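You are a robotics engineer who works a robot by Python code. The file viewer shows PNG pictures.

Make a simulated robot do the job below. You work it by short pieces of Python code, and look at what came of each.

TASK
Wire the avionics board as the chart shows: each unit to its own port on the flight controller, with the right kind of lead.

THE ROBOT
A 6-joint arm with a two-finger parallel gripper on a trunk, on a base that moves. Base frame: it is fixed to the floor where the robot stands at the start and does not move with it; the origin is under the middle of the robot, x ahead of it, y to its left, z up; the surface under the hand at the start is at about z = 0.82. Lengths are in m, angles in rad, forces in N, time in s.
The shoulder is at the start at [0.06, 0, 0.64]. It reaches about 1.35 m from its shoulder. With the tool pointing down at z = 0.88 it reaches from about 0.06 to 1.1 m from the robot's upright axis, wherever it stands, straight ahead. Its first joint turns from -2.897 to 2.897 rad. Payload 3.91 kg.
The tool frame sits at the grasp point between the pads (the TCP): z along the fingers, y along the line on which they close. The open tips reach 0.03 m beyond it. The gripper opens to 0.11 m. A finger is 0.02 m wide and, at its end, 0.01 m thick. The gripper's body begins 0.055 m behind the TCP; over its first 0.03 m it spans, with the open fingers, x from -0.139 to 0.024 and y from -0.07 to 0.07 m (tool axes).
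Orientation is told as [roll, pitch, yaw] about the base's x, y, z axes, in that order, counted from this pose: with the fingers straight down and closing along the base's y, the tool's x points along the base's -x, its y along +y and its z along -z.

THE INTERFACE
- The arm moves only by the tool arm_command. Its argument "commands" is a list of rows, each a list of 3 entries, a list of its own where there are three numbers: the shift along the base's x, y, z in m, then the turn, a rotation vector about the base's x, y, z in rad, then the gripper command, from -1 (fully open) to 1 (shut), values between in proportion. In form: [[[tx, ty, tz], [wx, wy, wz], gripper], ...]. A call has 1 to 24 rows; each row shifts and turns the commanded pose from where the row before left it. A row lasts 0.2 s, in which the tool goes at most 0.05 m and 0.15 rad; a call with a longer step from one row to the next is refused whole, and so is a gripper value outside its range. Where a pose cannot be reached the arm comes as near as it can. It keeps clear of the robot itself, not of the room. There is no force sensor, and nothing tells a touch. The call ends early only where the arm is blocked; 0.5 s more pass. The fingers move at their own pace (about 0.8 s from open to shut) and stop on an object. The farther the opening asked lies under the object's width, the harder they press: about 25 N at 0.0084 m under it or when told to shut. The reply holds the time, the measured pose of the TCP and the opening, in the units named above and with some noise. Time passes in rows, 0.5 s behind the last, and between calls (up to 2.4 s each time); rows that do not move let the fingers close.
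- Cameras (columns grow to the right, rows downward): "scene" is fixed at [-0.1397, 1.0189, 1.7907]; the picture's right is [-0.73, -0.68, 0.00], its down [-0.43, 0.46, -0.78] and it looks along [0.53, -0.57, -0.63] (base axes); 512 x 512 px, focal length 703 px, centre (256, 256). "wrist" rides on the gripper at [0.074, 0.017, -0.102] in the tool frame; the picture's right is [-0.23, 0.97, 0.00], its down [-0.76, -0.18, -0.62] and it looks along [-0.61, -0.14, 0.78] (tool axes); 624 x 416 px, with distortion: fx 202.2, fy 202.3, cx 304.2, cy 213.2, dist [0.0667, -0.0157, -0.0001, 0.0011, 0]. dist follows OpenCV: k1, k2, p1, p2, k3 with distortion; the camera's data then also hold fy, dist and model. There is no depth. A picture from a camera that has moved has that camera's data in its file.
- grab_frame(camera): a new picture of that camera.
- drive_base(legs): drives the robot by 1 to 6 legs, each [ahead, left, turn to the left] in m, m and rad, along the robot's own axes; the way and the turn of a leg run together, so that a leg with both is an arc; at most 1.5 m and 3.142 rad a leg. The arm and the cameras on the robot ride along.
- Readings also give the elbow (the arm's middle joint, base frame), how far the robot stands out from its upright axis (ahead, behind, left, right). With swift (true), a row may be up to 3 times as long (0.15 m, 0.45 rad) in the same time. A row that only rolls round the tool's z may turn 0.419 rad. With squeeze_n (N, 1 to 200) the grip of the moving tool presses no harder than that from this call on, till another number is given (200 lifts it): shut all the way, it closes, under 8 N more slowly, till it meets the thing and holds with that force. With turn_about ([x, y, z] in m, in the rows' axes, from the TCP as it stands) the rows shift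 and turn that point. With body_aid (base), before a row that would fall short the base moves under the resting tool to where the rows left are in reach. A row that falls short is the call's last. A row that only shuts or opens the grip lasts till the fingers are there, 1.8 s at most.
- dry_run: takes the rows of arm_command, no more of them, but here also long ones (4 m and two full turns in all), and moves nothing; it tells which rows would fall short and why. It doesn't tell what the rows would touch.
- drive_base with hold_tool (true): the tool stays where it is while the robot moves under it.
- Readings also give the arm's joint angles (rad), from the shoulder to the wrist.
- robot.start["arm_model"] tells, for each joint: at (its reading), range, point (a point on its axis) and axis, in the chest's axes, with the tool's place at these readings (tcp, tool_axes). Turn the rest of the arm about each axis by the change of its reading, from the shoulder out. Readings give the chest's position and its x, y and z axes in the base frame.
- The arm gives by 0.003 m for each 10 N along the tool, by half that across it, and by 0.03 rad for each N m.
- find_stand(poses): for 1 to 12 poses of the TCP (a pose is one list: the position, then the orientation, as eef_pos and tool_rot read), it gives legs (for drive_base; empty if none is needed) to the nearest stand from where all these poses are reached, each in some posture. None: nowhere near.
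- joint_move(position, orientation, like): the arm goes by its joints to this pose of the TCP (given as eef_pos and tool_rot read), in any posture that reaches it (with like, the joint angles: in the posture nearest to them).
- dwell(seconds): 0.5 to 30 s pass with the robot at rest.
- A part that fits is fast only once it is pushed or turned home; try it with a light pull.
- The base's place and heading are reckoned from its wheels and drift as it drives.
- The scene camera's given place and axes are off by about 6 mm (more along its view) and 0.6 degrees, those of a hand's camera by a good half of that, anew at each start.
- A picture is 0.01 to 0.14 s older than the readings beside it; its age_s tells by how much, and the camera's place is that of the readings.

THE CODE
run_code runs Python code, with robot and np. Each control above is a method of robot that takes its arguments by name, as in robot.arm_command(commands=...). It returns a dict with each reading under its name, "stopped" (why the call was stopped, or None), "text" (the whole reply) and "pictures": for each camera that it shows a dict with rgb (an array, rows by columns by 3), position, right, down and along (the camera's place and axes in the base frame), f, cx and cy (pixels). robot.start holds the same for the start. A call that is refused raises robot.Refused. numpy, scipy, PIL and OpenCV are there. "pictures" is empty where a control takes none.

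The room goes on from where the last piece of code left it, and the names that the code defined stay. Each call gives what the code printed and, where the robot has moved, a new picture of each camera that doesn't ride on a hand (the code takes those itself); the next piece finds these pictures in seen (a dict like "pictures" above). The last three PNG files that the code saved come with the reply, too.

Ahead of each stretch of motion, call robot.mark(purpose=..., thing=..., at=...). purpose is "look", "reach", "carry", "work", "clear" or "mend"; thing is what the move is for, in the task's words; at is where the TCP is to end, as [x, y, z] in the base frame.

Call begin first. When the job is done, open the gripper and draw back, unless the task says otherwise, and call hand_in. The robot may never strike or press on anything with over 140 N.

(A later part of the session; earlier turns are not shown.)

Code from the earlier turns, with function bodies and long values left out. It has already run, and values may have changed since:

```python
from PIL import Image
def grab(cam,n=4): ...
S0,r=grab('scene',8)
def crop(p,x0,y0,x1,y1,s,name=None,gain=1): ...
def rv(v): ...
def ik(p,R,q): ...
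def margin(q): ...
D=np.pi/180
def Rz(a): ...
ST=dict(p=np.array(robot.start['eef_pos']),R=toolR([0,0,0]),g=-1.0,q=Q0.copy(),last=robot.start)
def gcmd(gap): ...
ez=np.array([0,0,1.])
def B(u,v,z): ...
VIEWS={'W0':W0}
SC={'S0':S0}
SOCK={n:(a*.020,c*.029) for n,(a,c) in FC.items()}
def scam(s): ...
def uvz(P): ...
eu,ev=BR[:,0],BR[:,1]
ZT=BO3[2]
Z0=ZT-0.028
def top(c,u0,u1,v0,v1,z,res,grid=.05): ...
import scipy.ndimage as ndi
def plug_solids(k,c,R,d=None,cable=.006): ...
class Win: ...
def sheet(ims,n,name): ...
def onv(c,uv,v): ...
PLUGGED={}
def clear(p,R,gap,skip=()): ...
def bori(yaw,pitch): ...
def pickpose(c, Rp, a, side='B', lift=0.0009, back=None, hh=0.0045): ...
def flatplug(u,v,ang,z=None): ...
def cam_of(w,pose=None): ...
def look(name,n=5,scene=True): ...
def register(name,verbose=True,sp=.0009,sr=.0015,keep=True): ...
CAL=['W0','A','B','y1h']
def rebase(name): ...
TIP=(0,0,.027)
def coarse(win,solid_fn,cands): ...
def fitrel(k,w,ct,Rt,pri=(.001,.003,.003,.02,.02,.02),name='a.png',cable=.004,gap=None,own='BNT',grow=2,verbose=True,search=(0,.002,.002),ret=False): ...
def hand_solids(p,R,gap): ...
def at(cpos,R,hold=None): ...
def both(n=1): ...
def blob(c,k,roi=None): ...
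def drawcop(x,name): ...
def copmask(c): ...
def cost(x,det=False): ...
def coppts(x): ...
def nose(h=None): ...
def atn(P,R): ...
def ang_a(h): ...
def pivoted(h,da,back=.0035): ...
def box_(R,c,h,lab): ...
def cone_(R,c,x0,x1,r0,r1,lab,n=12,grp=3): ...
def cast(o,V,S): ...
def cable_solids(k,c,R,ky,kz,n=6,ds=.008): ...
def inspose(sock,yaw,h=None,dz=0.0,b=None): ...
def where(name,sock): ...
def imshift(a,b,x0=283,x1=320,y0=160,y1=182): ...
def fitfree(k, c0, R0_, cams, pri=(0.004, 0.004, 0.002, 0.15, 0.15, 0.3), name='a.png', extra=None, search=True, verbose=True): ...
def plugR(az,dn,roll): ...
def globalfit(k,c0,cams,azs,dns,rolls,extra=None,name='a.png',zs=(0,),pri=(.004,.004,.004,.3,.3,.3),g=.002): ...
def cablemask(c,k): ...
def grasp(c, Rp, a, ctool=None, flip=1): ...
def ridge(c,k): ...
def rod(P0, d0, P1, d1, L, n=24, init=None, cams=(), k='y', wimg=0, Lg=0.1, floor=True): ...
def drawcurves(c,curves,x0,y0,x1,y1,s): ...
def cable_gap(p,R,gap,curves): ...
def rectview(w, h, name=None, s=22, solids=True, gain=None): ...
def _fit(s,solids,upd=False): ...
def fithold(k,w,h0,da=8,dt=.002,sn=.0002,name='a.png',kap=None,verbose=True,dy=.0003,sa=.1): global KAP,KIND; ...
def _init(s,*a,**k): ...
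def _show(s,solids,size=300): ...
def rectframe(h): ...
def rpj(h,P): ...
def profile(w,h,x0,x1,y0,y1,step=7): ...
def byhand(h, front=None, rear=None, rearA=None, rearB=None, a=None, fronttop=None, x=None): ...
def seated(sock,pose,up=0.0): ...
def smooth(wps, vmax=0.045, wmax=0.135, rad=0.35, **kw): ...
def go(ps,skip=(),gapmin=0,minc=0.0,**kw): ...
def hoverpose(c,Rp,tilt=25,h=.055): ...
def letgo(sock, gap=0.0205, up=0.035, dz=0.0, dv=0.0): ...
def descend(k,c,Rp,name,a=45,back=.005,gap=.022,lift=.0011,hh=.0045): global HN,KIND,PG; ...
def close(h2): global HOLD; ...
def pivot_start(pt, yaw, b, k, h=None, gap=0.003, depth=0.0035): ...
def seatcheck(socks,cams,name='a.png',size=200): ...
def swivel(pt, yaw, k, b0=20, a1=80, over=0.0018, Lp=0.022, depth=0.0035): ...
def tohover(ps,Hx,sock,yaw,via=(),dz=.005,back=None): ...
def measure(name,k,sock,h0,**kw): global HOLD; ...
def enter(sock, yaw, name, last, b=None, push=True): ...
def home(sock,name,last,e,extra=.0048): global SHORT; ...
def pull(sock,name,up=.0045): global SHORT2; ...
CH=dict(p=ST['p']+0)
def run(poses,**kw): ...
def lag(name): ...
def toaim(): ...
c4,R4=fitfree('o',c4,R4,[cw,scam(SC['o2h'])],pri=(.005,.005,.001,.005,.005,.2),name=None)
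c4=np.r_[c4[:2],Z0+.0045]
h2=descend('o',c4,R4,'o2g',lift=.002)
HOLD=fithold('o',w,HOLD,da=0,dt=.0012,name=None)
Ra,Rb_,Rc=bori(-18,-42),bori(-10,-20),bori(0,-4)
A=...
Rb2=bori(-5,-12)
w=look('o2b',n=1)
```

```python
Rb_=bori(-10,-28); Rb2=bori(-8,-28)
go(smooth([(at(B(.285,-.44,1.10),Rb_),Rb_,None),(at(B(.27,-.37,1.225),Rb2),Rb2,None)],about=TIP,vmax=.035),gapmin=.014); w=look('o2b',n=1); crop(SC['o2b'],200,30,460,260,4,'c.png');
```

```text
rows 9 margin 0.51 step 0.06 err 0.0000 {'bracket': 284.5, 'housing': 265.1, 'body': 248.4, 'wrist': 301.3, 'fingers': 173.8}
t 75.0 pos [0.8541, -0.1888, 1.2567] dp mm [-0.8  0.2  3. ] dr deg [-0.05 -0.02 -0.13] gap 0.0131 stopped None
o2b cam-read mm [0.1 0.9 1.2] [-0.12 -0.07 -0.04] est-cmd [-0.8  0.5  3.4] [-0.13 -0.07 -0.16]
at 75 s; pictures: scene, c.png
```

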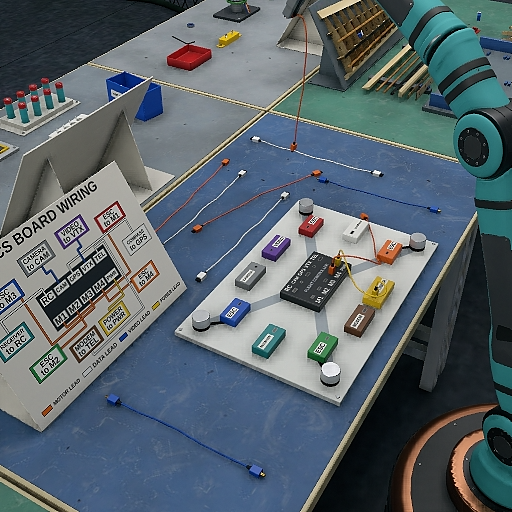

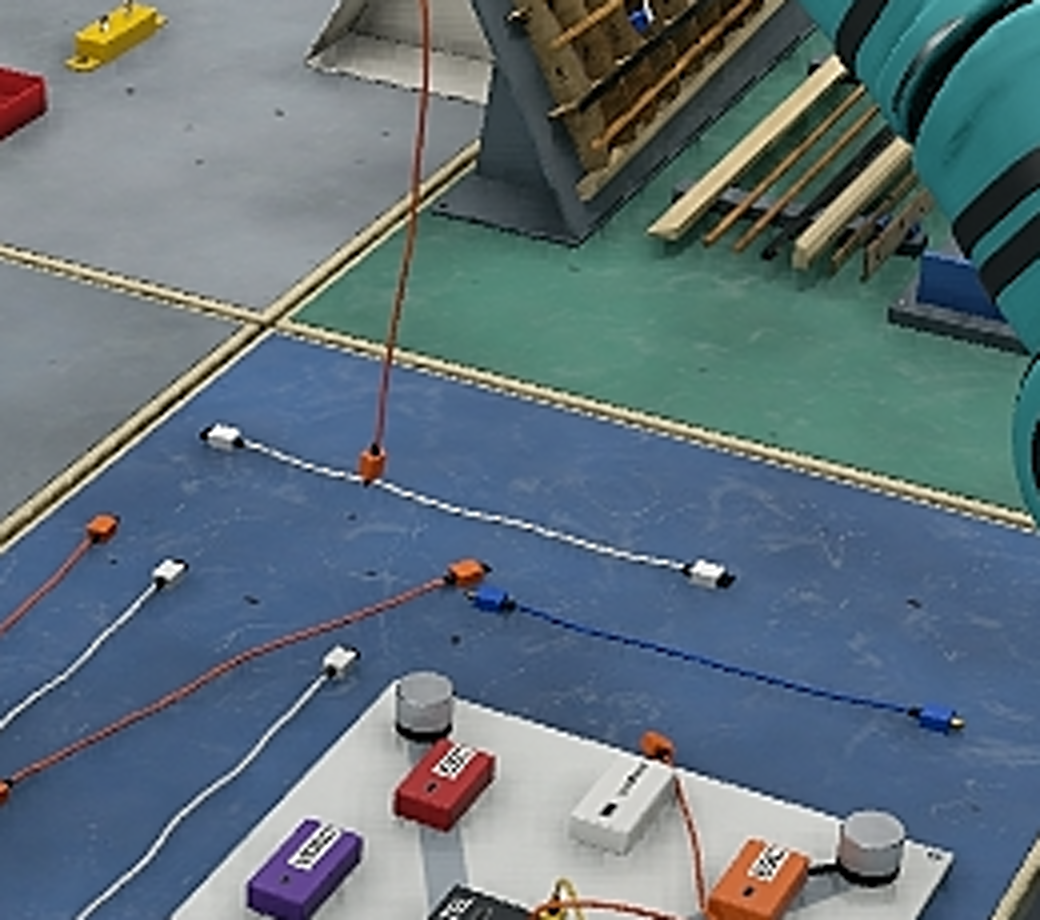

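```python
w=look('o2b',n=2); cs=scam(SC['o2b']); m=blob(cs,'o'); m[:135]=0;m[160:]=0;m[:,:280]=0;m[:,305:]=0; m=ndi.binary_opening(m,np.ones((3,3))); uv=np.argwhere(m).mean(0)[::-1]
print(uv,[onv(cs,uv,v).round(3) for v in(-.37,-.365)],uvz(w['pose'][0]+w['pose'][1]@HOLD[0]))
toaim(); ps_,Rs_=pivot_start((-.044,.056),0,20,'o'); Rc=bori(0,-8); Rd=bori(0,8)
A=smooth([(at(B(.15,-.2,1.25),bori(-3,-18)),bori(-3,-18),None),(at(B(.10,.1,1.25),Rc),Rc,None),(at(B(.02,.26,1.235),Rc),Rc,None)],about=TIP,vmax=.042)
p0,R_0,g0=A[-1]
Bq=smooth([(at(B(-.005,.305,1.21),Rc),Rc,None),(at(B(-.012,.305,1.14),Rc),Rc,None)],p0=p0,R_0=R_0,g0=g0,about=TIP,vmax=.02,ease=False)
p0,R_0,g0=Bq[-1]
C=smooth([(at(B(-.03,.2,1.02),Rd),Rd,None),(ps_+ez*.055+ev*.02,Rs_,None),(ps_+ez*.016,Rs_,None)],p0=p0,R_0=R_0,g0=g0,about=TIP,vmax=.038)
robot.mark(purpose='carry',thing='orange motor lead, first plug to M2',at=(ps_+ez*.016).tolist())
go(A+Bq+C,gapmin=.014); w=look('o2p'); M=register('o2p'); lag('o2p')
HOLD=fithold('o',w,HOLD,da=4,dt=.0008,name=None); crop(w,100,0,624,300,2,'b.png'); seatcheck(['M4'],[cam_of(w)],name=None)
```

```text
o2b cam-read mm [0.  1.3 0.7] [-0.12 -0.05 -0.06] est-cmd [-0.8  0.6  3.2] [-0.13 -0.06 -0.17]
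code66:2: RuntimeWarning: Mean of empty slice.
  w=look('o2b',n=2); cs=scam(SC['o2b']); m=blob(cs,'o'); m[:135]=0;m[160:]=0;m[:,:280]=0;m[:,305:]=0; m=ndi.binary_opening(m,np.ones((3,3))); uv=np.argwhere(m).mean(0)[::-1]
numpy/_core/_methods.py:136: RuntimeWarning: invalid value encountered in divide
  ret = um.true_divide(
[nan nan] [array([nan, nan, nan]), array([nan, nan, nan])] [ 0.2692 -0.3694  1.2282]
rows 36 margin 0.19 step 0.07 err 0.0000 {'bracket': 55.1, 'housing': 192.0, 'body': 97.6, 'wrist': 150.8, 'fingers': 22.7}
t 85.1 pos [0.4459, 0.4096, 1.1887] dp mm [-0.3 -0.8  0.3] dr deg [-0.22 -0.07 -0.23] gap 0.013 stopped None
t 88.7 pos [0.4709, 0.1608, 0.9047] dp mm [0.8 0.1 0.7] dr deg [-0.26  0.17  0.06] gap 0.013 stopped None
o2p cam-read mm [-0.2  1.9 -0.1] [ 0.14 -0.2   0.  ] est-cmd [0.7 0.7 0.7] [-0.16  0.03  0.06]
reg o2p shift uvz mm [ 0.06 -1.2   1.03] [-0.07  0.   -0.01] sd [0.07 0.07 0.06] n 13 med 0.14 {}
true pose - aim (u,v,z) mm [ 0.9 -0.6  1.7]
hold: start t 0.4 a -4 shift [ 0.01  0.14 -0.03] a 44.2 rms 4.7 sd 0.13 0.9 c [ 3.69 -0.16 30.65] nose [-7.78 -0.16 41.8 ]
M4 above seat mm -0.14 rms 6.2;
at 89 s; pictures: scene, b.png
```

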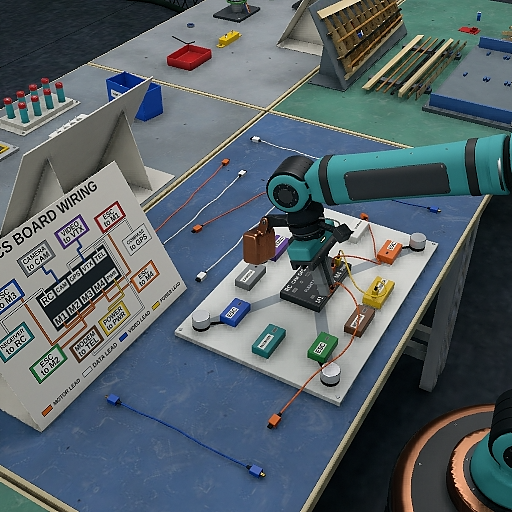

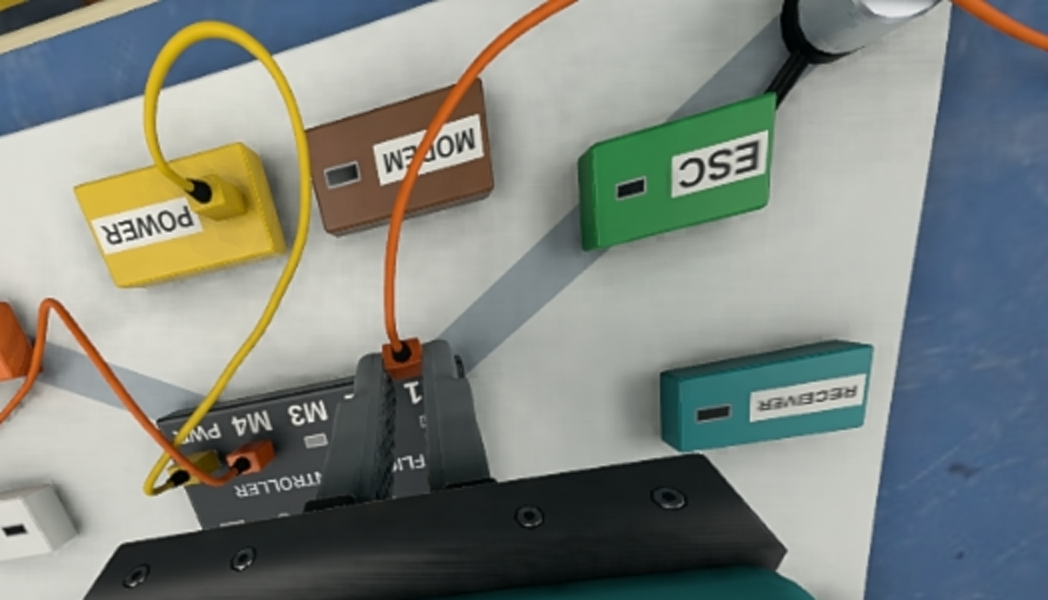

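```python
def swivel_hover(pt,yaw,k,sock,last,name,syaw=None,via=(),what='',minc=0,**kw):
    rebase(last); ps,Hx=swivel(pt,yaw,k,**kw); hv=tohover(ps,Hx,sock,yaw if syaw is None else syaw,via=via,dz=.004)
    robot.mark(purpose='work',thing='swivel the plug upright for '+sock,at=ps[-1][0].tolist())
    go(ps,gapmin=.009,squeeze_n=10,minc=minc)
    robot.mark(purpose='carry',thing=what+' into '+sock,at=(hv[-1][0]-ez*.011).tolist())
    go(hv,gapmin=.009,squeeze_n=200,minc=minc)
    print('expected',Hx[0]); w=measure(name,k,sock,Hx); lag(name); return w
CAL.append('o2p')
w=swivel_hover((-.044,.056),0,'o','M2','o2p','o2s',what='orange motor lead, first plug')
```

```text
rows 8 margin 0.43 step 0.04 err 0.0000 {'bracket': 39.1, 'housing': 167.0, 'body': 81.6, 'wrist': 134.8, 'fingers': 6.7}
t 90.6 pos [0.4777, 0.1635, 0.8911] dp mm [-2.3  0.7 -1.9] dr deg [0.03 0.39 0.13] gap 0.014 stopped None
rows 4 margin 0.52 step 0.03 err 0.0000 {'bracket': 74.4, 'housing': 167.1, 'body': 78.3, 'wrist': 157.5, 'fingers': 16.3}
t 91.7 pos [0.5075, 0.1426, 0.8991] dp mm [-1.4  1.  -1.4] dr deg [0.45 0.07 0.07] gap 0.0131 stopped None
expected [ 0.007  -0.0002  0.0324]
o2s cam-read mm [ 0.3 -0.7 -0.1] [-0.08 -0.06 -0.02] est-cmd [-1.3  0.7 -1.5] [0.39 0.02 0.05]
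reg o2s shift uvz mm [-0.19 -0.92  0.68] [ 0.05 -0.01  0.04] sd [0.08 0.06 0.06] n 13 med 0.20 {}
hold: start t -0.4 a 2 shift [ 0.01  0.02 -0.47] a 82.7 rms 3.6 sd 0.12 0.7 c [ 7.42 -0.28 32.47] nose [ 5.37 -0.28 48.34]
nose - socket mm [-2.59  0.27  3.21] axis lean u,v deg [-2.6  0.4] yaw 0.1
true pose - aim (u,v,z) mm [-0.5 -0.5  0.9]
at 92 s; pictures: scene, a.png
```

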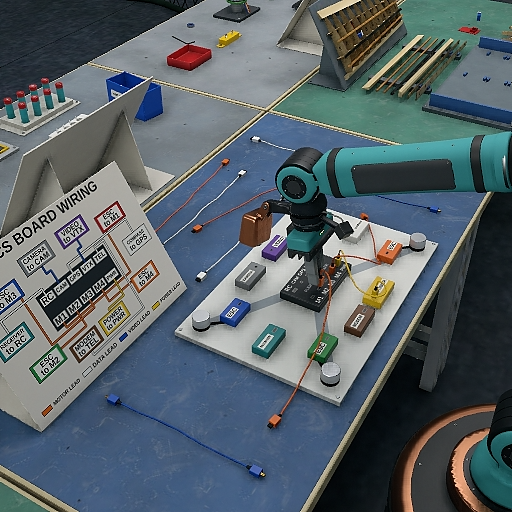

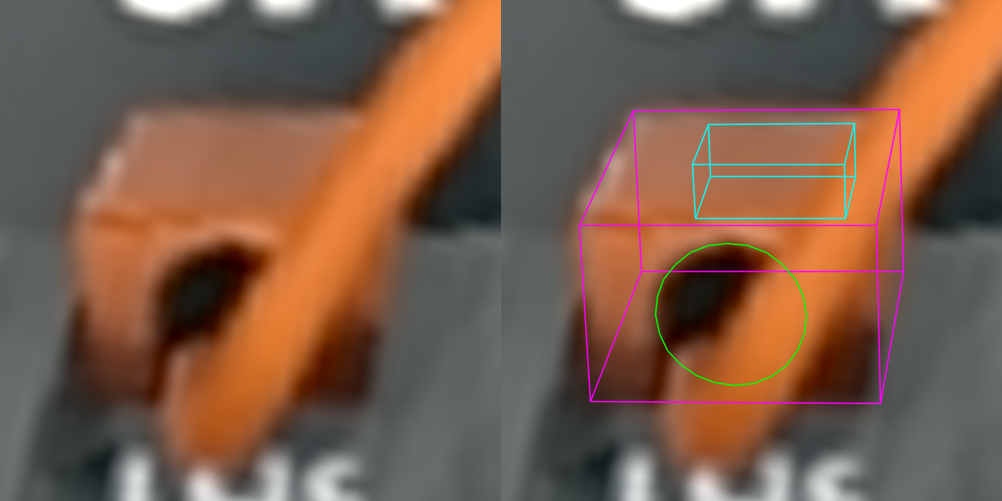

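```python
def enter(sock,yaw,name,last,b=None,push=True):
    rebase(last); p,R=VIEWS[last]['pose']; z=(p+R@nose())[2]-ZT; lag0=p-CH['p']
    p4,R4=inspose(sock,yaw,dz=.001,b=b); robot.mark(purpose='work',thing='push the plug into '+sock,at=(p4-ez*.008).tolist())
    run([(p4+ez*max((z-.001)/2,.0012),R4,1.0),(p4,R4,1.0),(p4-ez*.0026,R4,1.0),(p4-ez*.0055,R4,1.0)],squeeze_n=200)
    w=look(name+'t',n=4,scene=False); register(name+'t'); e=where(name+'t',sock); lag(name+'t')
    sh=imshift(last,name+'t',294,308,166,184); print('plug shift in the fingers px',np.round(sh,2))
    if e[2]>-.0024 or not push: print('NOT IN' if push else ''); rectview(w,HOLD,'a.png'); return False
    return home(sock,name,name+'t',e)
def home(sock,name,last,e,extra=.0042):
    rebase(last); p5=ST['p']-(eu*e[0]+ev*e[1])*.5; R5=ST['R'].copy(); d=e[2]+.007+extra
    run([(p5-ez*d*f,R5,1.0) for f in(.35,.7,1)]); w=look(name+'u',n=4); register(name+'u'); e=where(name+'u',sock); lag(name+'u')
    global SHORT; SHORT=(w['pose'][0]-ST['p'])[2]; print('last push fell short by mm %.1f'%(SHORT*1e3),'plug shift px',np.round(imshift(last,name+'u',294,308,166,184),2))
    Image.fromarray(rectview(w,HOLD)).resize((668,334)).save('a.png'); return True
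CAL.append('o2s'); enter('M2',0,'o2i','o2s')
cs=scam(SC['o2iu']) if 'o2iu' in SC else scam(SC['o2s'])
Image.fromarray(np.hstack([top(cs,-.2,.04,.14,.42,Z0+.005,.0005,.02),top(scam(SC['o2b']),-.1,.14,-.36,-.12,Z0+.008,.0005,.02)])).save('b.png')
```

```text
t 92.8 pos [0.5086, 0.1408, 0.8949] dp mm [ 0.6 -0.7  2.3] dr deg [0.04 0.07 0.03] gap 0.0131 stopped None
o2it cam-read mm [ 0.   1.7 -0.7] [ 0.03 -0.16 -0.  ] est-cmd [ 0.6 -0.1  2.1] [ 0.07 -0.04  0.02]
reg o2it shift uvz mm [-0.21 -0.57 -0.28] [ 0.04 -0.06  0.09] sd [0.08 0.05 0.05] n 14 med 0.23 {}
nose - socket mm [ 0.38 -0.82 -2.74] axis lean u,v deg [0.1 0.1] yaw 0.1
true pose - aim (u,v,z) mm [-0.1 -1.4  2.7]
plug shift in the fingers px [0.18 0.31 0.94]
t 93.6 pos [0.5081, 0.143, 0.8872] dp mm [-0.1  1.9  1.3] dr deg [-0.07  0.23  0.02] gap 0.0131 stopped None
o2iu cam-read mm [0.2 0.2 0.8] [ 0.01  0.06 -0.11] est-cmd [-0.1  1.9  1.6] [-0.06  0.27 -0.05]
reg o2iu shift uvz mm [ 0.17 -1.67  0.54] [-0.04  0.03  0.08] sd [0.07 0.06 0.05] n 13 med 0.20 {}
nose - socket mm [ 0.43 -0.2  -9.03] axis lean u,v deg [-0.2  0. ] yaw 0.1
true pose - aim (u,v,z) mm [ 0.4 -1.1  4.8]
last push fell short by mm 2.1 plug shift px [-0.43 -0.09  0.91]
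at 94 s; pictures: scene, a.png, b.png
```

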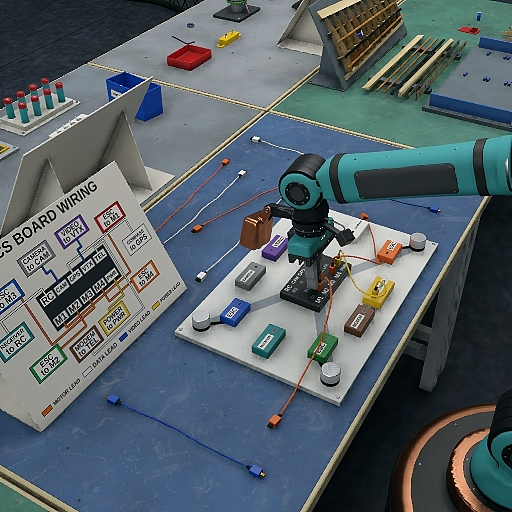

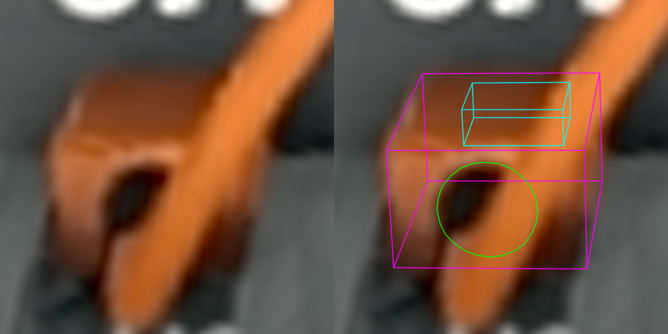

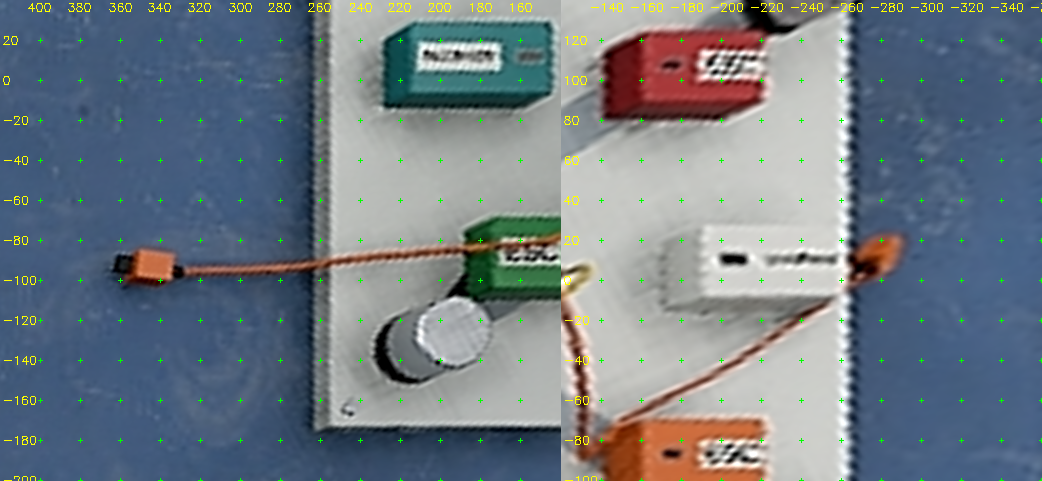

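```python
PLUGGED['M2']='o'
def release(sock,gap=.0205,dv=0.0,unload=None):
    toaim(); last=VIEWS[list(VIEWS)[-1]]; dz=(last['pose'][0]-CH['p'])[2]-.001 if unload is None else unload
    p,R=ST['p']+ez*dz,ST['R']; robot.mark(purpose='clear',thing='plug in '+sock,at=(p+ez*.013).tolist())
    run([(p,R,gcmd(gap)),(p+R[:,1]*dv,R,gcmd(gap)),(p+R[:,1]*dv+ez*.013,R,gcmd(gap))],squeeze_n=200); return ST['p'].copy(),R
c5,R5_=fitfree('w',*flatplug(.420,-.472,0),[scam(S0),cam_of(VIEWS['o2h'])],pri=(.005,.005,.0002,.005,.005,.1),name=None)
ph,Rh=hoverpose(c5,R5_,tilt=30)
p0,R_0=release('M2')
robot.mark(purpose='reach',thing='white data lead for TEL, first plug',at=(c5+ez*.025).tolist())
go(smooth([(p0+ez*.05+eu*.035,R_0,None),(B(.2,-.2,.99),bori(0,-8),gcmd(.024)),(ph,Rh,gcmd(.024))],about=TIP),skip=('M2',))
w=look('w1h'); lag('w1h')
c5,R5_=fitfree('w',c5,R5_,[cam_of(w),scam(SC['w1h'])],pri=(.005,.005,.001,.005,.005,.2))
```

```text
free w uv [ 420.5 -473.3] above board -7.4 table 4.6 az 0.0 nose down -0.1 roll 0.1 rms 6.4 sd [0.22 0.17 0.16] [0.3 0.2 0.5]
t 94.7 pos [0.5074, 0.1423, 0.9005] dp mm [-0.6 -0.2  0.5] dr deg [-0.56  0.06 -0.6 ] gap 0.021 stopped None
rows 17 margin 0.55 step 0.09 err 0.0000 {'bracket': 88.9, 'housing': 126.3, 'body': 83.2, 'wrist': 167.2, 'fingers': 25.2}
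t 99.1 pos [1.024, -0.2579, 0.9077] dp mm [-0.6  1.1  1.1] dr deg [-0.3   0.2  -0.35] gap 0.0236 stopped None
w1h cam-read mm [-0.1  1.8 -1. ] [ 0.1  -0.1   0.03] est-cmd [-0.7  1.8  0.8] [-0.23  0.14 -0.33]
true pose - aim (u,v,z) mm [-0.3  1.9  0.8]
free w uv [ 418.6 -472. ] above board -7.1 table 4.9 az 0.1 nose down -0.0 roll 0.1 rms 5.5 sd [0.18 0.06 0.18] [0.3 0.2 0.2]
at 99 s; pictures: scene, a.png
```

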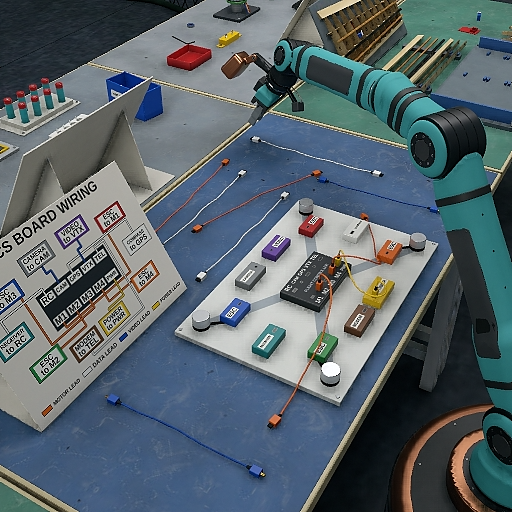

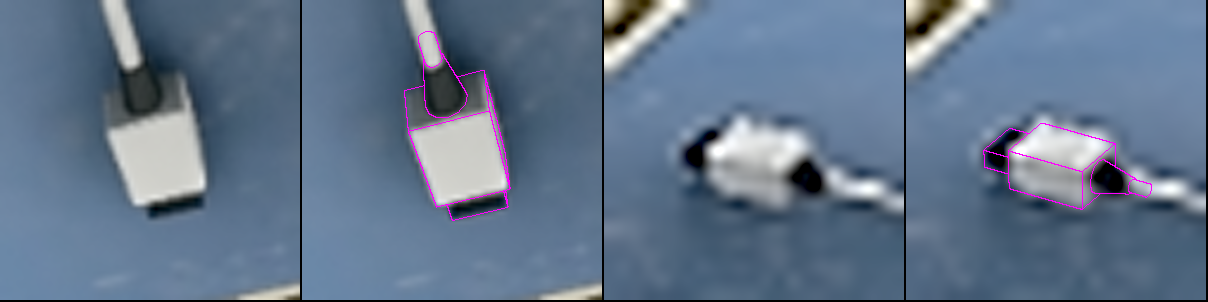

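```python
c5=np.r_[c5[:2],Z0+.0045]
pg,Rg=pickpose(c5,R5_,55.5,lift=.0016,back=.005); hn=(Rg.T@(c5-pg),Rg.T@R5_)
for s_ in('TEL','VTX','GPS','CAM','RC'):
    p,R=inspose(s_,0,hn,dz=-.0077,b=35.5); q,e=ik(p,R,np.array([-.2,0,1.9,0,1.6,0])); print(s_,clear(p,R,.014),round(margin(q),2))
rebase('w1h'); h2=descend('w',c5,R5_,'w1g',a=55.5,back=.005,lift=.0018); lag('w1g')
```

```text
TEL {'bracket': 18.2, 'housing': 159.9, 'body': 81.1, 'wrist': 110.6, 'fingers': 2.3} 0.22
VTX {'bracket': 18.2, 'housing': 159.9, 'body': 81.1, 'wrist': 110.6, 'fingers': 2.3} 0.22
GPS {'bracket': 18.2, 'housing': 159.9, 'body': 81.1, 'wrist': 110.6, 'fingers': 2.3} 0.22
CAM {'bracket': 18.2, 'housing': 159.9, 'body': 81.1, 'wrist': 110.6, 'fingers': 2.3} 0.22
RC {'bracket': 18.2, 'housing': 162.1, 'body': 81.1, 'wrist': 110.6, 'fingers': 2.3} 0.23
rows 6 margin 1.07 step 0.22 err 0.0000 {'bracket': 138.4, 'housing': 7.1, 'body': 38.0, 'wrist': 55.9, 'fingers': 1.8}
t 100.8 pos [1.0098, -0.2632, 0.8456] dp mm [ 0.4 -2.1 -0.9] dr deg [ 0.25  0.09 -0.14] gap 0.0227 stopped None
w1g cam-read mm [1.5 0.8 1.1] [ 0.05 -0.04 -0.02] est-cmd [ 0.9 -1.8 -0.5] [ 0.28  0.06 -0.15]
plug off its planned place (along, across, up) mm [-0.46  0.15  1.04]
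true pose - aim (u,v,z) mm [ 0.2 -0.1  0.3]
at 101 s; pictures: scene, a.png
```

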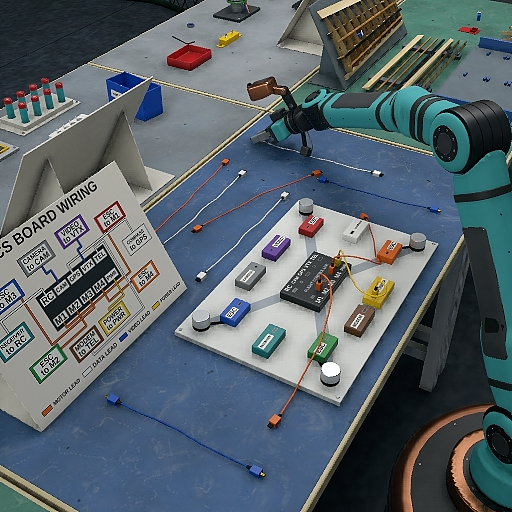

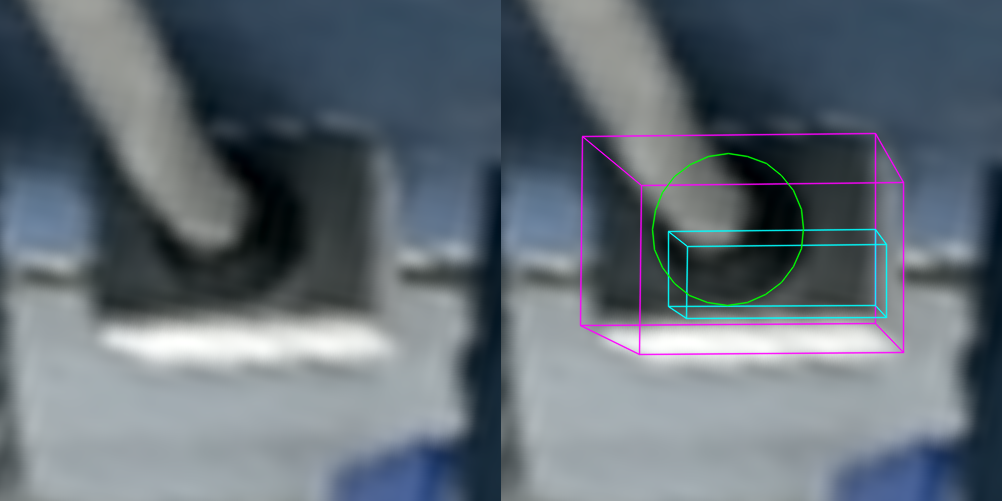

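```python
close(h2); w=look('w1c',n=3,scene=False); HOLD=fithold('w',w,HOLD,da=0,dt=.0012,name=None,sn=.0001); toaim()
def carry(up,down,lay,v1=.042,v2=.02,v3=.038):
    def W(l): return [(at(B(*a[:3]),bori(*a[3:5])),bori(*a[3:5]),None) if len(a)==5 else (a[0],a[1],None) for a in l]
    A=smooth(W(up),about=TIP,vmax=v1); p0,R_0,g0=A[-1]
    if down: A+=smooth(W(down),p0=p0,R_0=R_0,g0=g0,about=TIP,vmax=v2,ease=False); p0,R_0,g0=A[-1]
    if lay: A+=smooth(W(lay),p0=p0,R_0=R_0,g0=g0,about=TIP,vmax=v3)
    return A
pH,RH=inspose('TEL',0,dz=.005)
ps=carry([(.39,-.472,.92,0,-48),(.25,-.465,1.09,0,-28),(.08,-.43,1.225,0,-12),(.01,-.37,1.22,0,-8)],[(-.015,-.335,1.195,0,-6),(-.018,-.33,1.13,0,-4)],[(.0,-.2,1.02,0,12),(pH+ez*.05-ev*.02,RH),(pH,RH)])
robot.mark(purpose='carry',thing='white data lead, first plug into TEL',at=(pH-ez*.012).tolist())
go(ps,gapmin=.014); w=measure('w1s','w','TEL',HOLD,da=4,dt=.0012,sn=.0001); lag('w1s'); crop(w,0,0,560,280,2,'b.png');
```

```text
t 101.4 pos [1.0101, -0.2634, 0.8457] dp mm [ 0.7 -2.5 -0.8] dr deg [ 0.34  0.11 -0.17] gap 0.0129 stopped None
w1c cam-read mm [1.4 0.8 1. ] [0.01 0.02 0.01] est-cmd [ 1.2 -2.2 -0.4] [ 0.35  0.13 -0.16]
hold: start t 0.0 a 0 shift [0.   0.12 0.07] a 55.6 rms 4.3 sd 0.05 0.4 c [ 3.79 -0.18 31.59] nose [-5.24 -0.18 44.79]
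rows 34 margin 0.14 step 0.18 err 0.0000 {'bracket': 33.5, 'housing': 14.3, 'body': 44.4, 'wrist': 62.9, 'fingers': 7.5}
t 106.9 pos [0.5776, -0.1694, 1.1269] dp mm [ 0.5  0.7 -0.7] dr deg [-0.11 -0.02 -0.25] gap 0.0129 stopped None
t 110.1 pos [0.5756, 0.0699, 0.8946] dp mm [ 0.5  2.8 -0.2] dr deg [ 0.18 -0.18 -0.01] gap 0.0129 stopped None
w1s cam-read mm [ 0.8  0.9 -0.6] [0.08 0.02 0.05] est-cmd [ 0.8  3.1 -0.4] [ 0.24 -0.16  0.03]
reg w1s shift uvz mm [-0.05 -0.85  0.64] [-0.04  0.02  0.02] sd [0.06 0.05 0.06] n 18 med 0.06 {'oESC': 1.1}
hold: start t 0.0 a -2 shift [0.03 0.3  0.08] a 52.7 rms 5.2 sd 0.06 0.4 c [ 3.7  -0.   31.57] nose [-5.98 -0.   44.3 ]
nose - socket mm [2.33 2.24 5.17] axis lean u,v deg [3.1 0.2] yaw 0.0
true pose - aim (u,v,z) mm [1.4 2.  0.3]
at 110 s; pictures: scene, a.png, b.png
```

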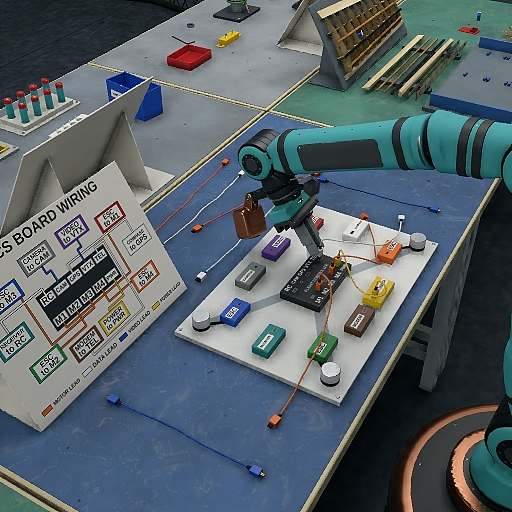

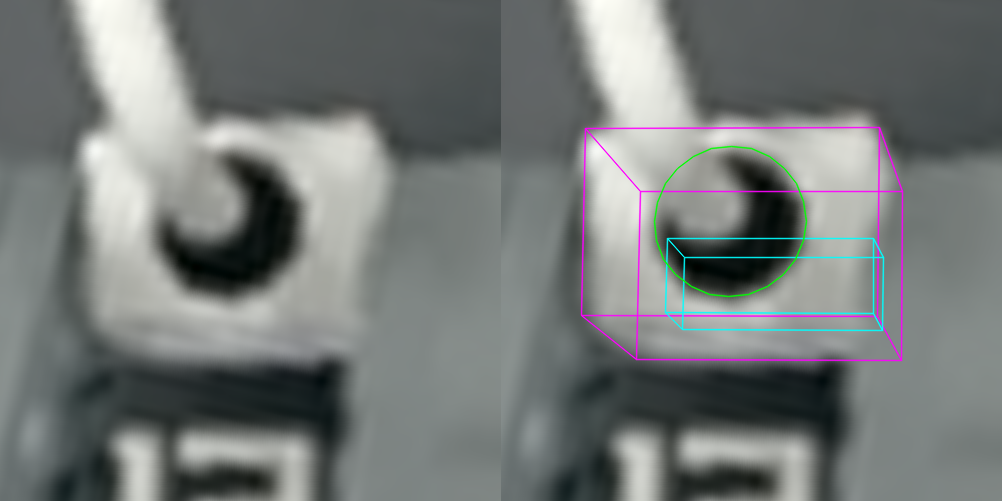

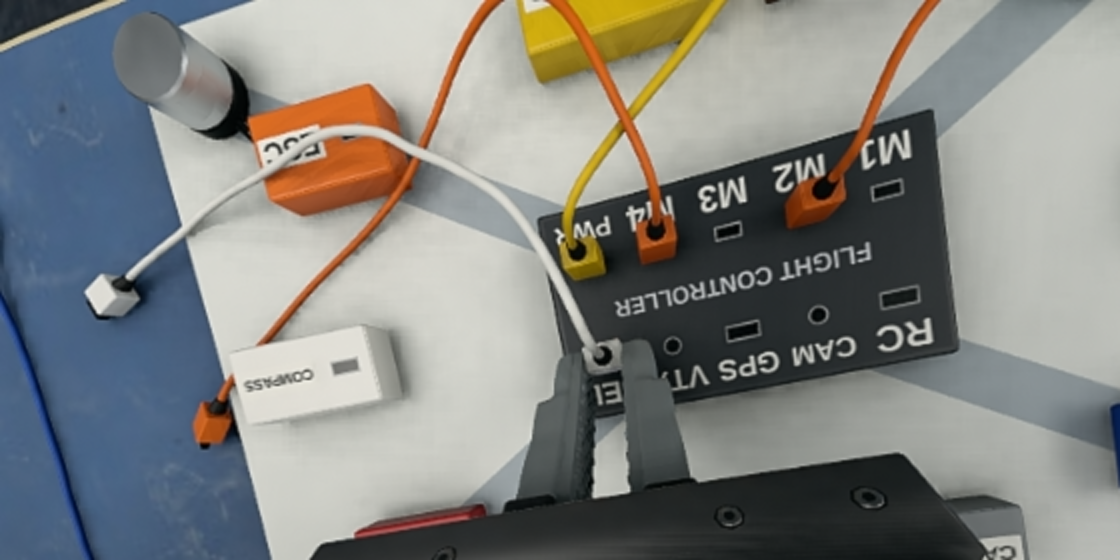

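```python
profile(w,HOLD,180,310,295,395,6); profile(w,HOLD,250,340,95,160,6)
c_,R_=HOLD; n=R_[:,0]; t=np.cross(n,[0,1,0]); print(rpj(HOLD,np.array([c_-n*.009-t*.0045,c_-n*.009+t*.0045,c_+n*.009+t*.0045]))[:,1])
```

```text
x 180 310 295:89/4 301:112/4 307:126/4 313:129/4 319:123/3 325:115/2 331:110/1 337:108/1 343:109/2 349:104/2 355:88/3 361:64/3 367:39/4 373:22/4 379:16/4 385:15/5 391:16/5
x 250 340 95:47/3 101:45/2 107:45/2 113:56/2 119:80/3 125:110/3 131:132/4 137:142/5 143:144/5 149:141/5 155:131/5
[127.6701 315.941  360.285 ]
at 110 s; pictures: none, as the robot has not moved
```

```python
HOLD=byhand(HOLD,rearA=126,rearB=319,fronttop=357.5); HOLD=(HOLD[0]*[1,0,1]+[0,-.00012,0],HOLD[1]); where('w1s','TEL')
p,R=inspose('TEL',0,dz=-.0077,b=35.7); print(clear(p,R,.014))
CAL.append('w1s'); enter('TEL',0,'w1i','w1s',b=35.7)
```

```text
by hand: a 53.4 c [ 3.76  1.89 31.61] nose [-5.78  1.89 44.45] res [ 0.2  0.5 -0.5 -0.   0. ]
nose - socket mm [2.08 2.12 5.16] axis lean u,v deg [2.4 0.2] yaw 0.0
{'bracket': 17.2, 'housing': 159.5, 'body': 80.4, 'wrist': 109.8, 'fingers': 1.9}
t 111.6 pos [0.5752, 0.0675, 0.8872] dp mm [-0.1  0.4  2.4] dr deg [-0.11  0.5  -0.48] gap 0.0129 stopped None
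w1it cam-read mm [ 1.  -0.8  0.9] [-0.06 -0.17 -0.14] est-cmd [0.2 0.1 2.7] [-0.15  0.38 -0.58]
reg w1it shift uvz mm [ 0.52 -0.69  0.01] [0.08 0.04 0.03] sd [0.07 0.08 0.09] n 14 med 0.07 {}
nose - socket mm [ 0.35 -0.46 -1.62] axis lean u,v deg [0.5 0. ] yaw -0.5
true pose - aim (u,v,z) mm [2.2 1.4 3. ]
plug shift in the fingers px [ 0.05 -0.08  0.99]
NOT IN
at 112 s; pictures: scene, a.png
```

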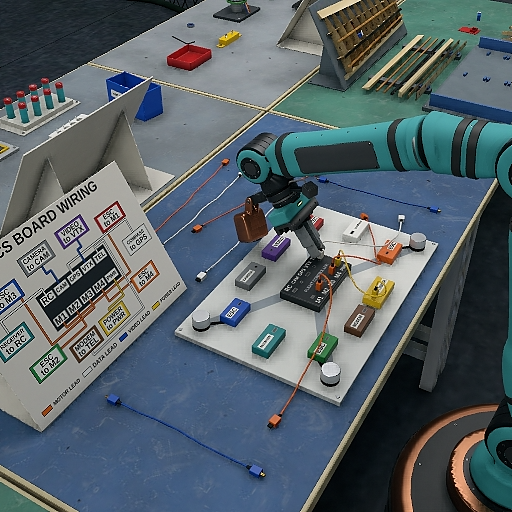

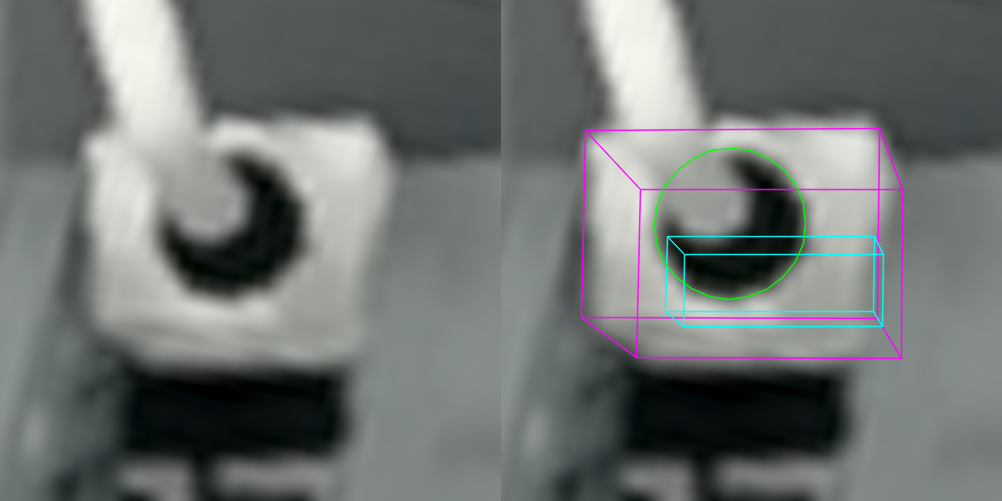

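```python
toaim(); p5=ST['p']-eu*.0002+ev*.0003; R5=ST['R'].copy()
run([(p5-ez*.002,R5,1.0),(p5-ez*.004,R5,1.0)]); w=look('w1j',n=4,scene=False); register('w1j'); e=where('w1j','TEL'); lag('w1j'); print(np.round(imshift('w1s','w1j',294,308,166,184),2))
```

```text
t 112.4 pos [0.5765, 0.0686, 0.8843] dp mm [2.4 3.5 3.7] dr deg [-0.04  0.4  -0.57] gap 0.0129 stopped None
w1j cam-read mm [-0.3 -0.8 -1.7] [-0.08 -0.08 -0.02] est-cmd [2.3 3.2 3.1] [-0.09  0.34 -0.59]
reg w1j shift uvz mm [-0.61 -1.6   0.05] [0.03 0.03 0.02] sd [0.06 0.07 0.09] n 14 med 0.06 {}
nose - socket mm [ 0.33 -0.47 -5.41] axis lean u,v deg [0.5 0. ] yaw -0.6
true pose - aim (u,v,z) mm [2.3 1.1 3.2]
[ 0.03 -0.08  0.99]
at 112 s; pictures: scene
```

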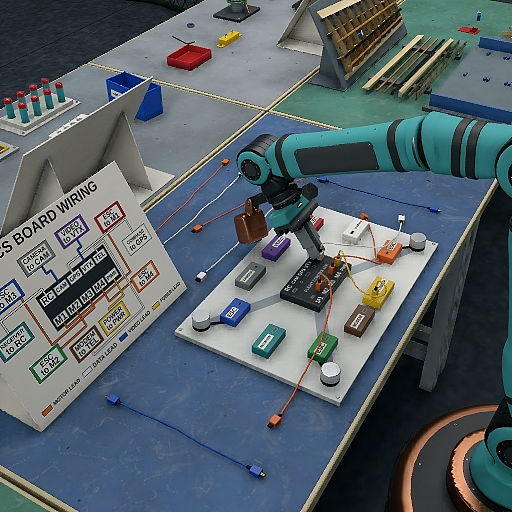

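```python
p5=ST['p'].copy()
run([(p5-ez*.0025,R5,1.0),(p5-ez*.0048,R5,1.0)]); w=look('w1k',n=4,scene=False); register('w1k'); e=where('w1k','TEL'); d=lag('w1k'); print(np.round(imshift('w1s','w1k',294,308,166,184),2))
if e[2]<-.0068:
    SHORT=d[2]-.0012; w=pull('TEL','w1k',up=.0035); lag('w1kw'); PLUGGED['TEL']='w'
    a=rectview(w,HOLD); b=rectview(w,seated('TEL',w['pose'])); Image.fromarray(np.hstack([a,b[:,501:]])).resize((1002,334)).save('a.png')
```

```text
t 112.9 pos [0.5761, 0.0667, 0.8811] dp mm [2.  1.6 5.3] dr deg [-0.09  0.62 -0.63] gap 0.0129 stopped None
w1k cam-read mm [-0.8  0.4  2.1] [-0.07 -0.03  0.03] est-cmd [1.7 1.7 6.1] [-0.13  0.6  -0.61]
reg w1k shift uvz mm [ 0.46 -0.41  0.76] [ 0.08  0.04 -0.01] sd [0.06 0.07 0.09] n 15 med 0.06 {}
nose - socket mm [ 0.32 -0.52 -6.47] axis lean u,v deg [0.3 0.1] yaw -0.6
true pose - aim (u,v,z) mm [2.5 0.9 6.8]
[ 0.05 -0.07  0.99]
at 113 s; pictures: scene
```

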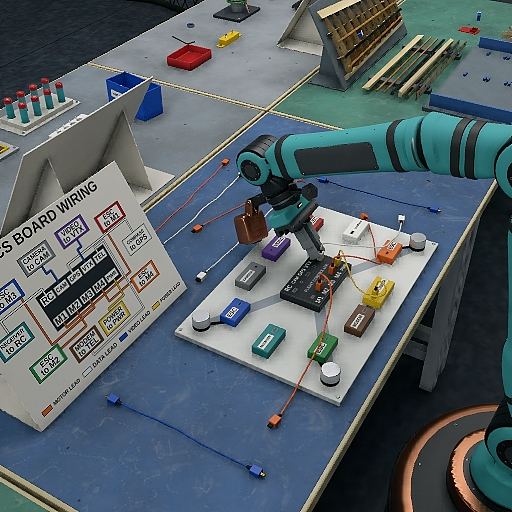

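```python
s_,_=grab('scene',6); cs=scam(s_); p,R=w['pose']
Rp=np.stack([-ez,ev,np.cross(-ez,ev)],1)
H=hand_solids(p,R,.0129)[1:]
def model(x): S=plug_solids('w',B(*SOCK['TEL'],ZT+.009+x[0]),Rp,cable=.006); return [[S[0]]+S[2:]+H]
win=Win(cs,model([0])[0],B(*SOCK['TEL'],ZT+.012),grow=2,rad=.025,ss=6,sig=.5)
for z in np.arange(-.002,.0041,.001): print(round(z*1e3,1),round(float(np.sqrt(np.mean(win.fit(model([z])[0])**2))),2),end='; ')
sheet([win.show(model([0])[0],450)],1,'a.png')
```

```text
-2.0 33.9; -1.0 26.58; 0.0 24.96; 1.0 29.91; 2.0 35.86; 3.0 38.23; 4.0 39.07;
at 113 s; pictures: a.png
```

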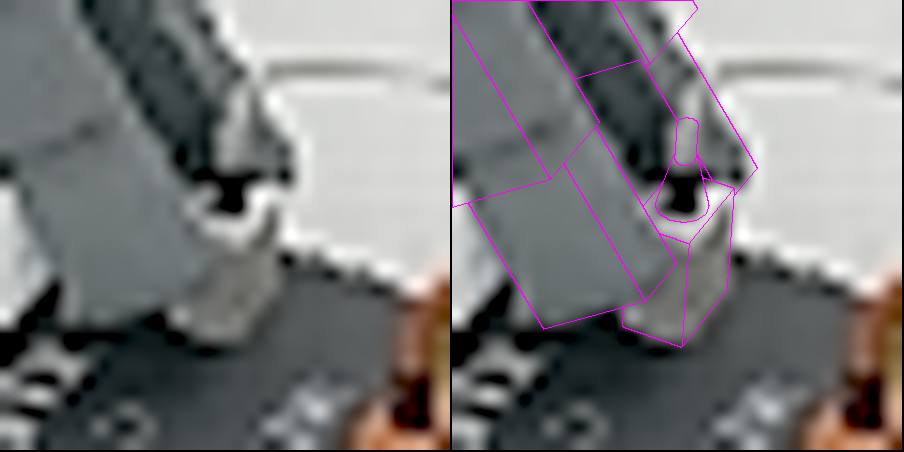

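```python
PLUGGED['TEL']='w'
def seatscene(sock,k,w=None,yaw=0,name=None,n=4):
    s_,_=grab('scene',n); cs=scam(s_); Rp=Rz(yaw*D)@np.stack([-ez,ev,np.cross(-ez,ev)],1); H=hand_solids(*w['pose'],w['gap']) if w else []
    def model(z): S=plug_solids(k,B(*SOCK[sock],ZT+.009+z),Rp,cable=.005); return [S[0]]+S[2:]+H
    win=Win(cs,model(0),B(*SOCK[sock],ZT+.012),grow=2,rad=.025,ss=6,sig=.5); zs=np.arange(-.002,.0051,.0005)
    if win.m.sum()<10: print('hidden'); return
    c=np.array([np.sqrt(np.mean(win.fit(model(z))**2)) for z in zs]); print(sock,'scene: above seat %.1f mm'%(zs[c.argmin()]*1e3),c[::2].round(0))
    if name: sheet([win.show(model(0),300)],1,name)
c6,R6=fitfree('w',*flatplug(.223,.091,88),[scam(S0),cam_of(VIEWS['A'])],pri=(.005,.005,.0002,.005,.005,.1),name=None)
ph,Rh=hoverpose(c6,R6,tilt=30)
p0,R_0=release('TEL',unload=.005)
robot.mark(purpose='reach',thing='white data lead for RC, first plug',at=(c6+ez*.025).tolist())
go(smooth([(p0+ez*.045+eu*.04,bori(5,25),None),(B(.15,.01,.965),bori(45,0),gcmd(.024)),(ph,Rh,gcmd(.024))],about=TIP,wmax=.145),skip=('TEL',))
w=look('w2h'); register('w2h'); lag('w2h')
c6,R6=fitfree('w',c6,R6,[cam_of(w),scam(SC['w2h']),cam_of(VIEWS['A'])],pri=(.005,.005,.001,.005,.005,.2),name=None); seatscene('TEL','w')
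crop(w,0,0,624,260,2,'b.png');
```

```text
free w uv [223.5  91.3] above board -7.4 table 4.6 az 89.0 nose down -0.1 roll -0.1 rms 5.5 sd [0.08 0.07 0.08] [0.2 0.2 0.4]
t 114.0 pos [0.5734, 0.0671, 0.8941] dp mm [-0.7  2.   0.3] dr deg [-0.15  0.02 -0.09] gap 0.0208 stopped None
rows 15 margin 0.22 step 0.15 err 0.0000 {'bracket': 38.1, 'housing': 126.2, 'body': 98.3, 'wrist': 129.0, 'fingers': 18.8}
t 117.5 pos [0.7237, 0.241, 0.9071] dp mm [ 0.2 -0.4  0.6] dr deg [-0.24  0.15 -0.48] gap 0.0238 stopped None
w2h cam-read mm [0.5 1.6 0.7] [-0.02 -0.04 -0.18] est-cmd [0.4 0.2 0.8] [-0.25  0.13 -0.6 ]
reg w2h shift uvz mm [-0.08 -2.18 -0.29] [0.02 0.03 0.01] sd [0.26 0.25 0.35] n 4 med 0.06 {'LbESC': 0.1, 'Lcamera': 0.0, 'Lreceiver': 0.0, 'bESC': 0.1}
true pose - aim (u,v,z) mm [ 0.4 -2.1  0.5]
free w uv [223.6  91.2] above board -7.5 table 4.5 az 89.1 nose down -0.1 roll -0.2 rms 5.0 sd [0.04 0.07 0.06] [0.2 0.2 0.2]
TEL scene: above seat 0.0 mm [44. 37. 33. 37. 44. 50. 52. 55.]
at 118 s; pictures: scene, b.png
```

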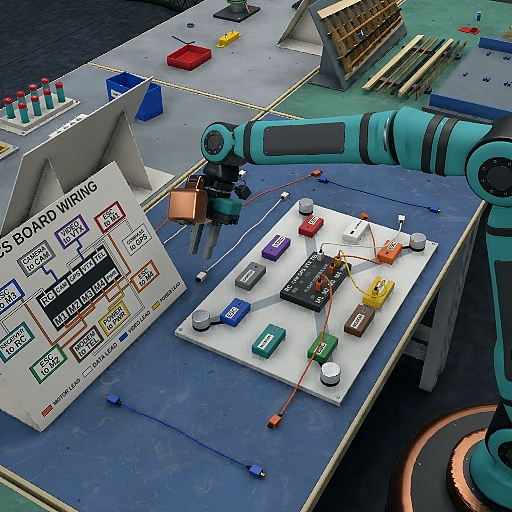

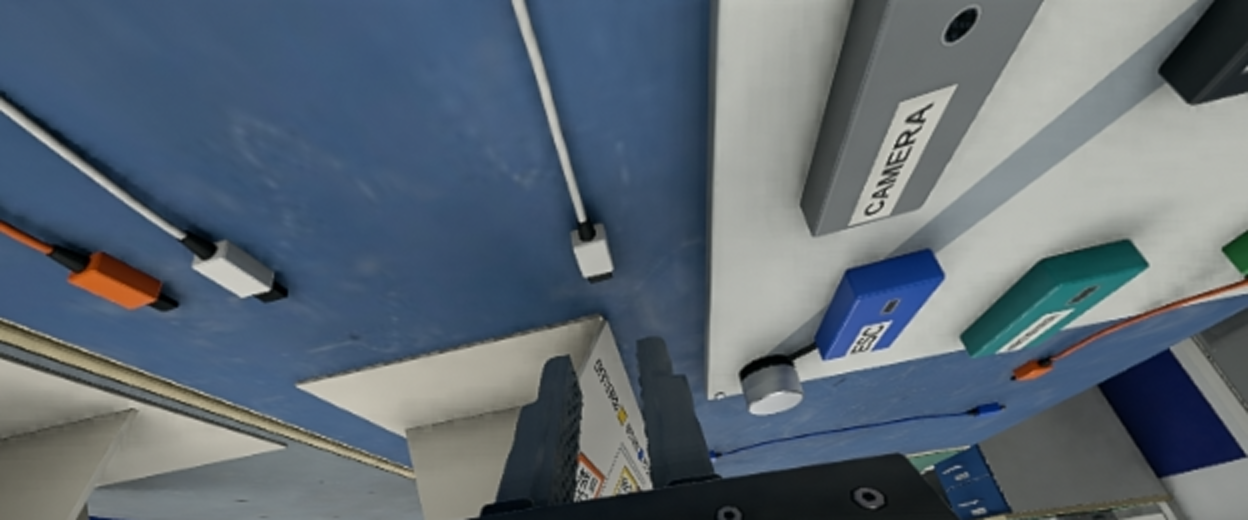

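```python
CAL.append('w2h'); c6=np.r_[c6[:2],Z0+.0045]
rebase('w2h'); ST['p']=ST['p']*.6+CH['p']*.4; h2=descend('w',c6,R6,'w2g',a=55.5,back=.005,lift=.002); lag('w2g'); Image.open('a.png').resize((668,334)).save('a.png')
```

```text
rows 6 margin 0.64 step 0.09 err 0.0000 {'bracket': 131.7, 'housing': 7.3, 'body': 26.2, 'wrist': 56.1, 'fingers': 2.0}
t 119.2 pos [0.7272, 0.2292, 0.8475] dp mm [1.  0.9 0.8] dr deg [ 0.2  -0.29  0.21] gap 0.022 stopped None
w2g cam-read mm [-0.3 -0.1 -0.8] [ 0.1   0.07 -0.16] est-cmd [0.9 0.9 0.6] [ 0.27 -0.24  0.09]
plug off its planned place (along, across, up) mm [-0.53  1.13  1.15]
true pose - aim (u,v,z) mm [ 1.3 -0.6  0.9]
at 119 s; pictures: scene, a.png
```

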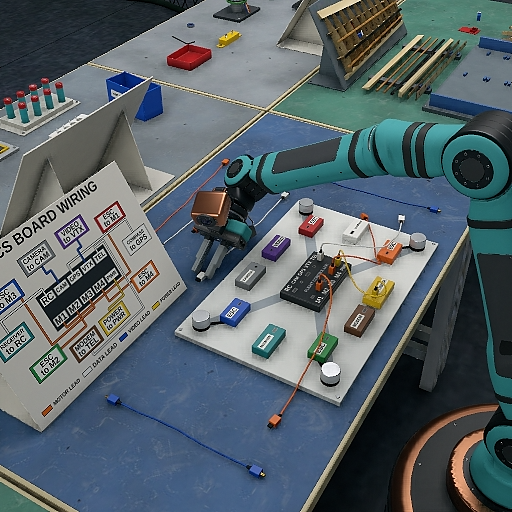

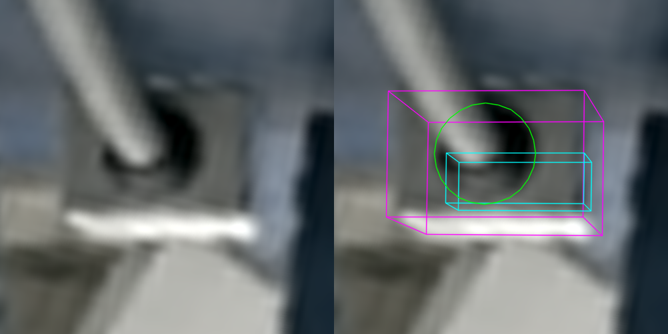

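```python
close(h2); w=look('w2c',n=3,scene=False); HOLD=fithold('w',w,HOLD,da=0,dt=.0012,name=None,sn=.0001); toaim()
def sag(h,da=-2): # the hanging lead turns the plug a little in the fingers
    Pv=h[0]-h[1][:,0]*.005; Rn=rv([0,da*D,0])@h[1]; return (Pv+Rn[:,0]*.005,Rn)
HOLD=sag(HOLD); pH,RH=inspose('RC',0,dz=.005,b=35.7)
ps=carry([(.218,.07,.92,86,-48),(.205,.02,1.09,62,-30),(.17,.05,1.235,38,-16),(.10,.25,1.235,8,-8)],[(.078,.315,1.20,0,-6),(.075,.315,1.125,0,-4)],[(.055,.2,1.02,0,12),(pH+ez*.05+ev*.02,RH),(pH,RH)])
robot.mark(purpose='carry',thing='white data lead, first plug into RC',at=(pH-ez*.012).tolist())
go(ps,gapmin=.014); w=measure('w2s','w','RC',HOLD,da=2,dt=.0008,sn=.0001); lag('w2s'); crop(w,100,0,624,280,2,'b.png');
```

```text
t 120.0 pos [0.7255, 0.2279, 0.8471] dp mm [ 0.6 -0.1  0.4] dr deg [ 0.12 -0.17  0.28] gap 0.013 stopped None
w2c cam-read mm [-0.4  1.7  0.3] [ 0.16 -0.01 -0.22] est-cmd [0.5 0.5 0.5] [ 0.23 -0.18  0.13]
hold: start t 0.0 a 0 shift [0.   0.14 0.23] a 55.3 rms 4.6 sd 0.05 0.4 c [ 3.77 -0.16 31.48] nose [-5.34 -0.16 44.64]
rows 36 margin 0.13 step 0.18 err 0.0000 {'bracket': 29.8, 'housing': 14.7, 'body': 32.8, 'wrist': 63.3, 'fingers': 7.9}
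t 126.0 pos [0.5294, 0.4379, 1.1758] dp mm [-0.3 -1.2  0.9] dr deg [0.25 0.19 0.29] gap 0.013 stopped None
t 129.1 pos [0.5527, 0.1806, 0.8939] dp mm [ 2.6  0.2 -0.3] dr deg [0.12 0.08 0.39] gap 0.013 stopped None
w2s cam-read mm [-2.3  1.4  0.8] [ 0.05 -0.16 -0.11] est-cmd [1.8 0.7 0. ] [ 0.16 -0.03  0.32]
reg w2s shift uvz mm [ 0.32 -0.48  0.51] [ 0.02 -0.04  0.05] sd [0.06 0.07 0.07] n 17 med 0.14 {'GPS': 0.4, 'M3': 0.4}
hold: start t -0.4 a 0 shift [ 0.02  0.38 -0.28] a 53.4 rms 5.2 sd 0.07 0.5 c [ 3.84  0.08 31.57] nose [-5.7   0.08 44.42]
nose - socket mm [1.93 0.   5.44] axis lean u,v deg [1.  0.2] yaw 0.4
true pose - aim (u,v,z) mm [ 2.3 -0.2  0.5]
at 129 s; pictures: scene, a.png, b.png
```

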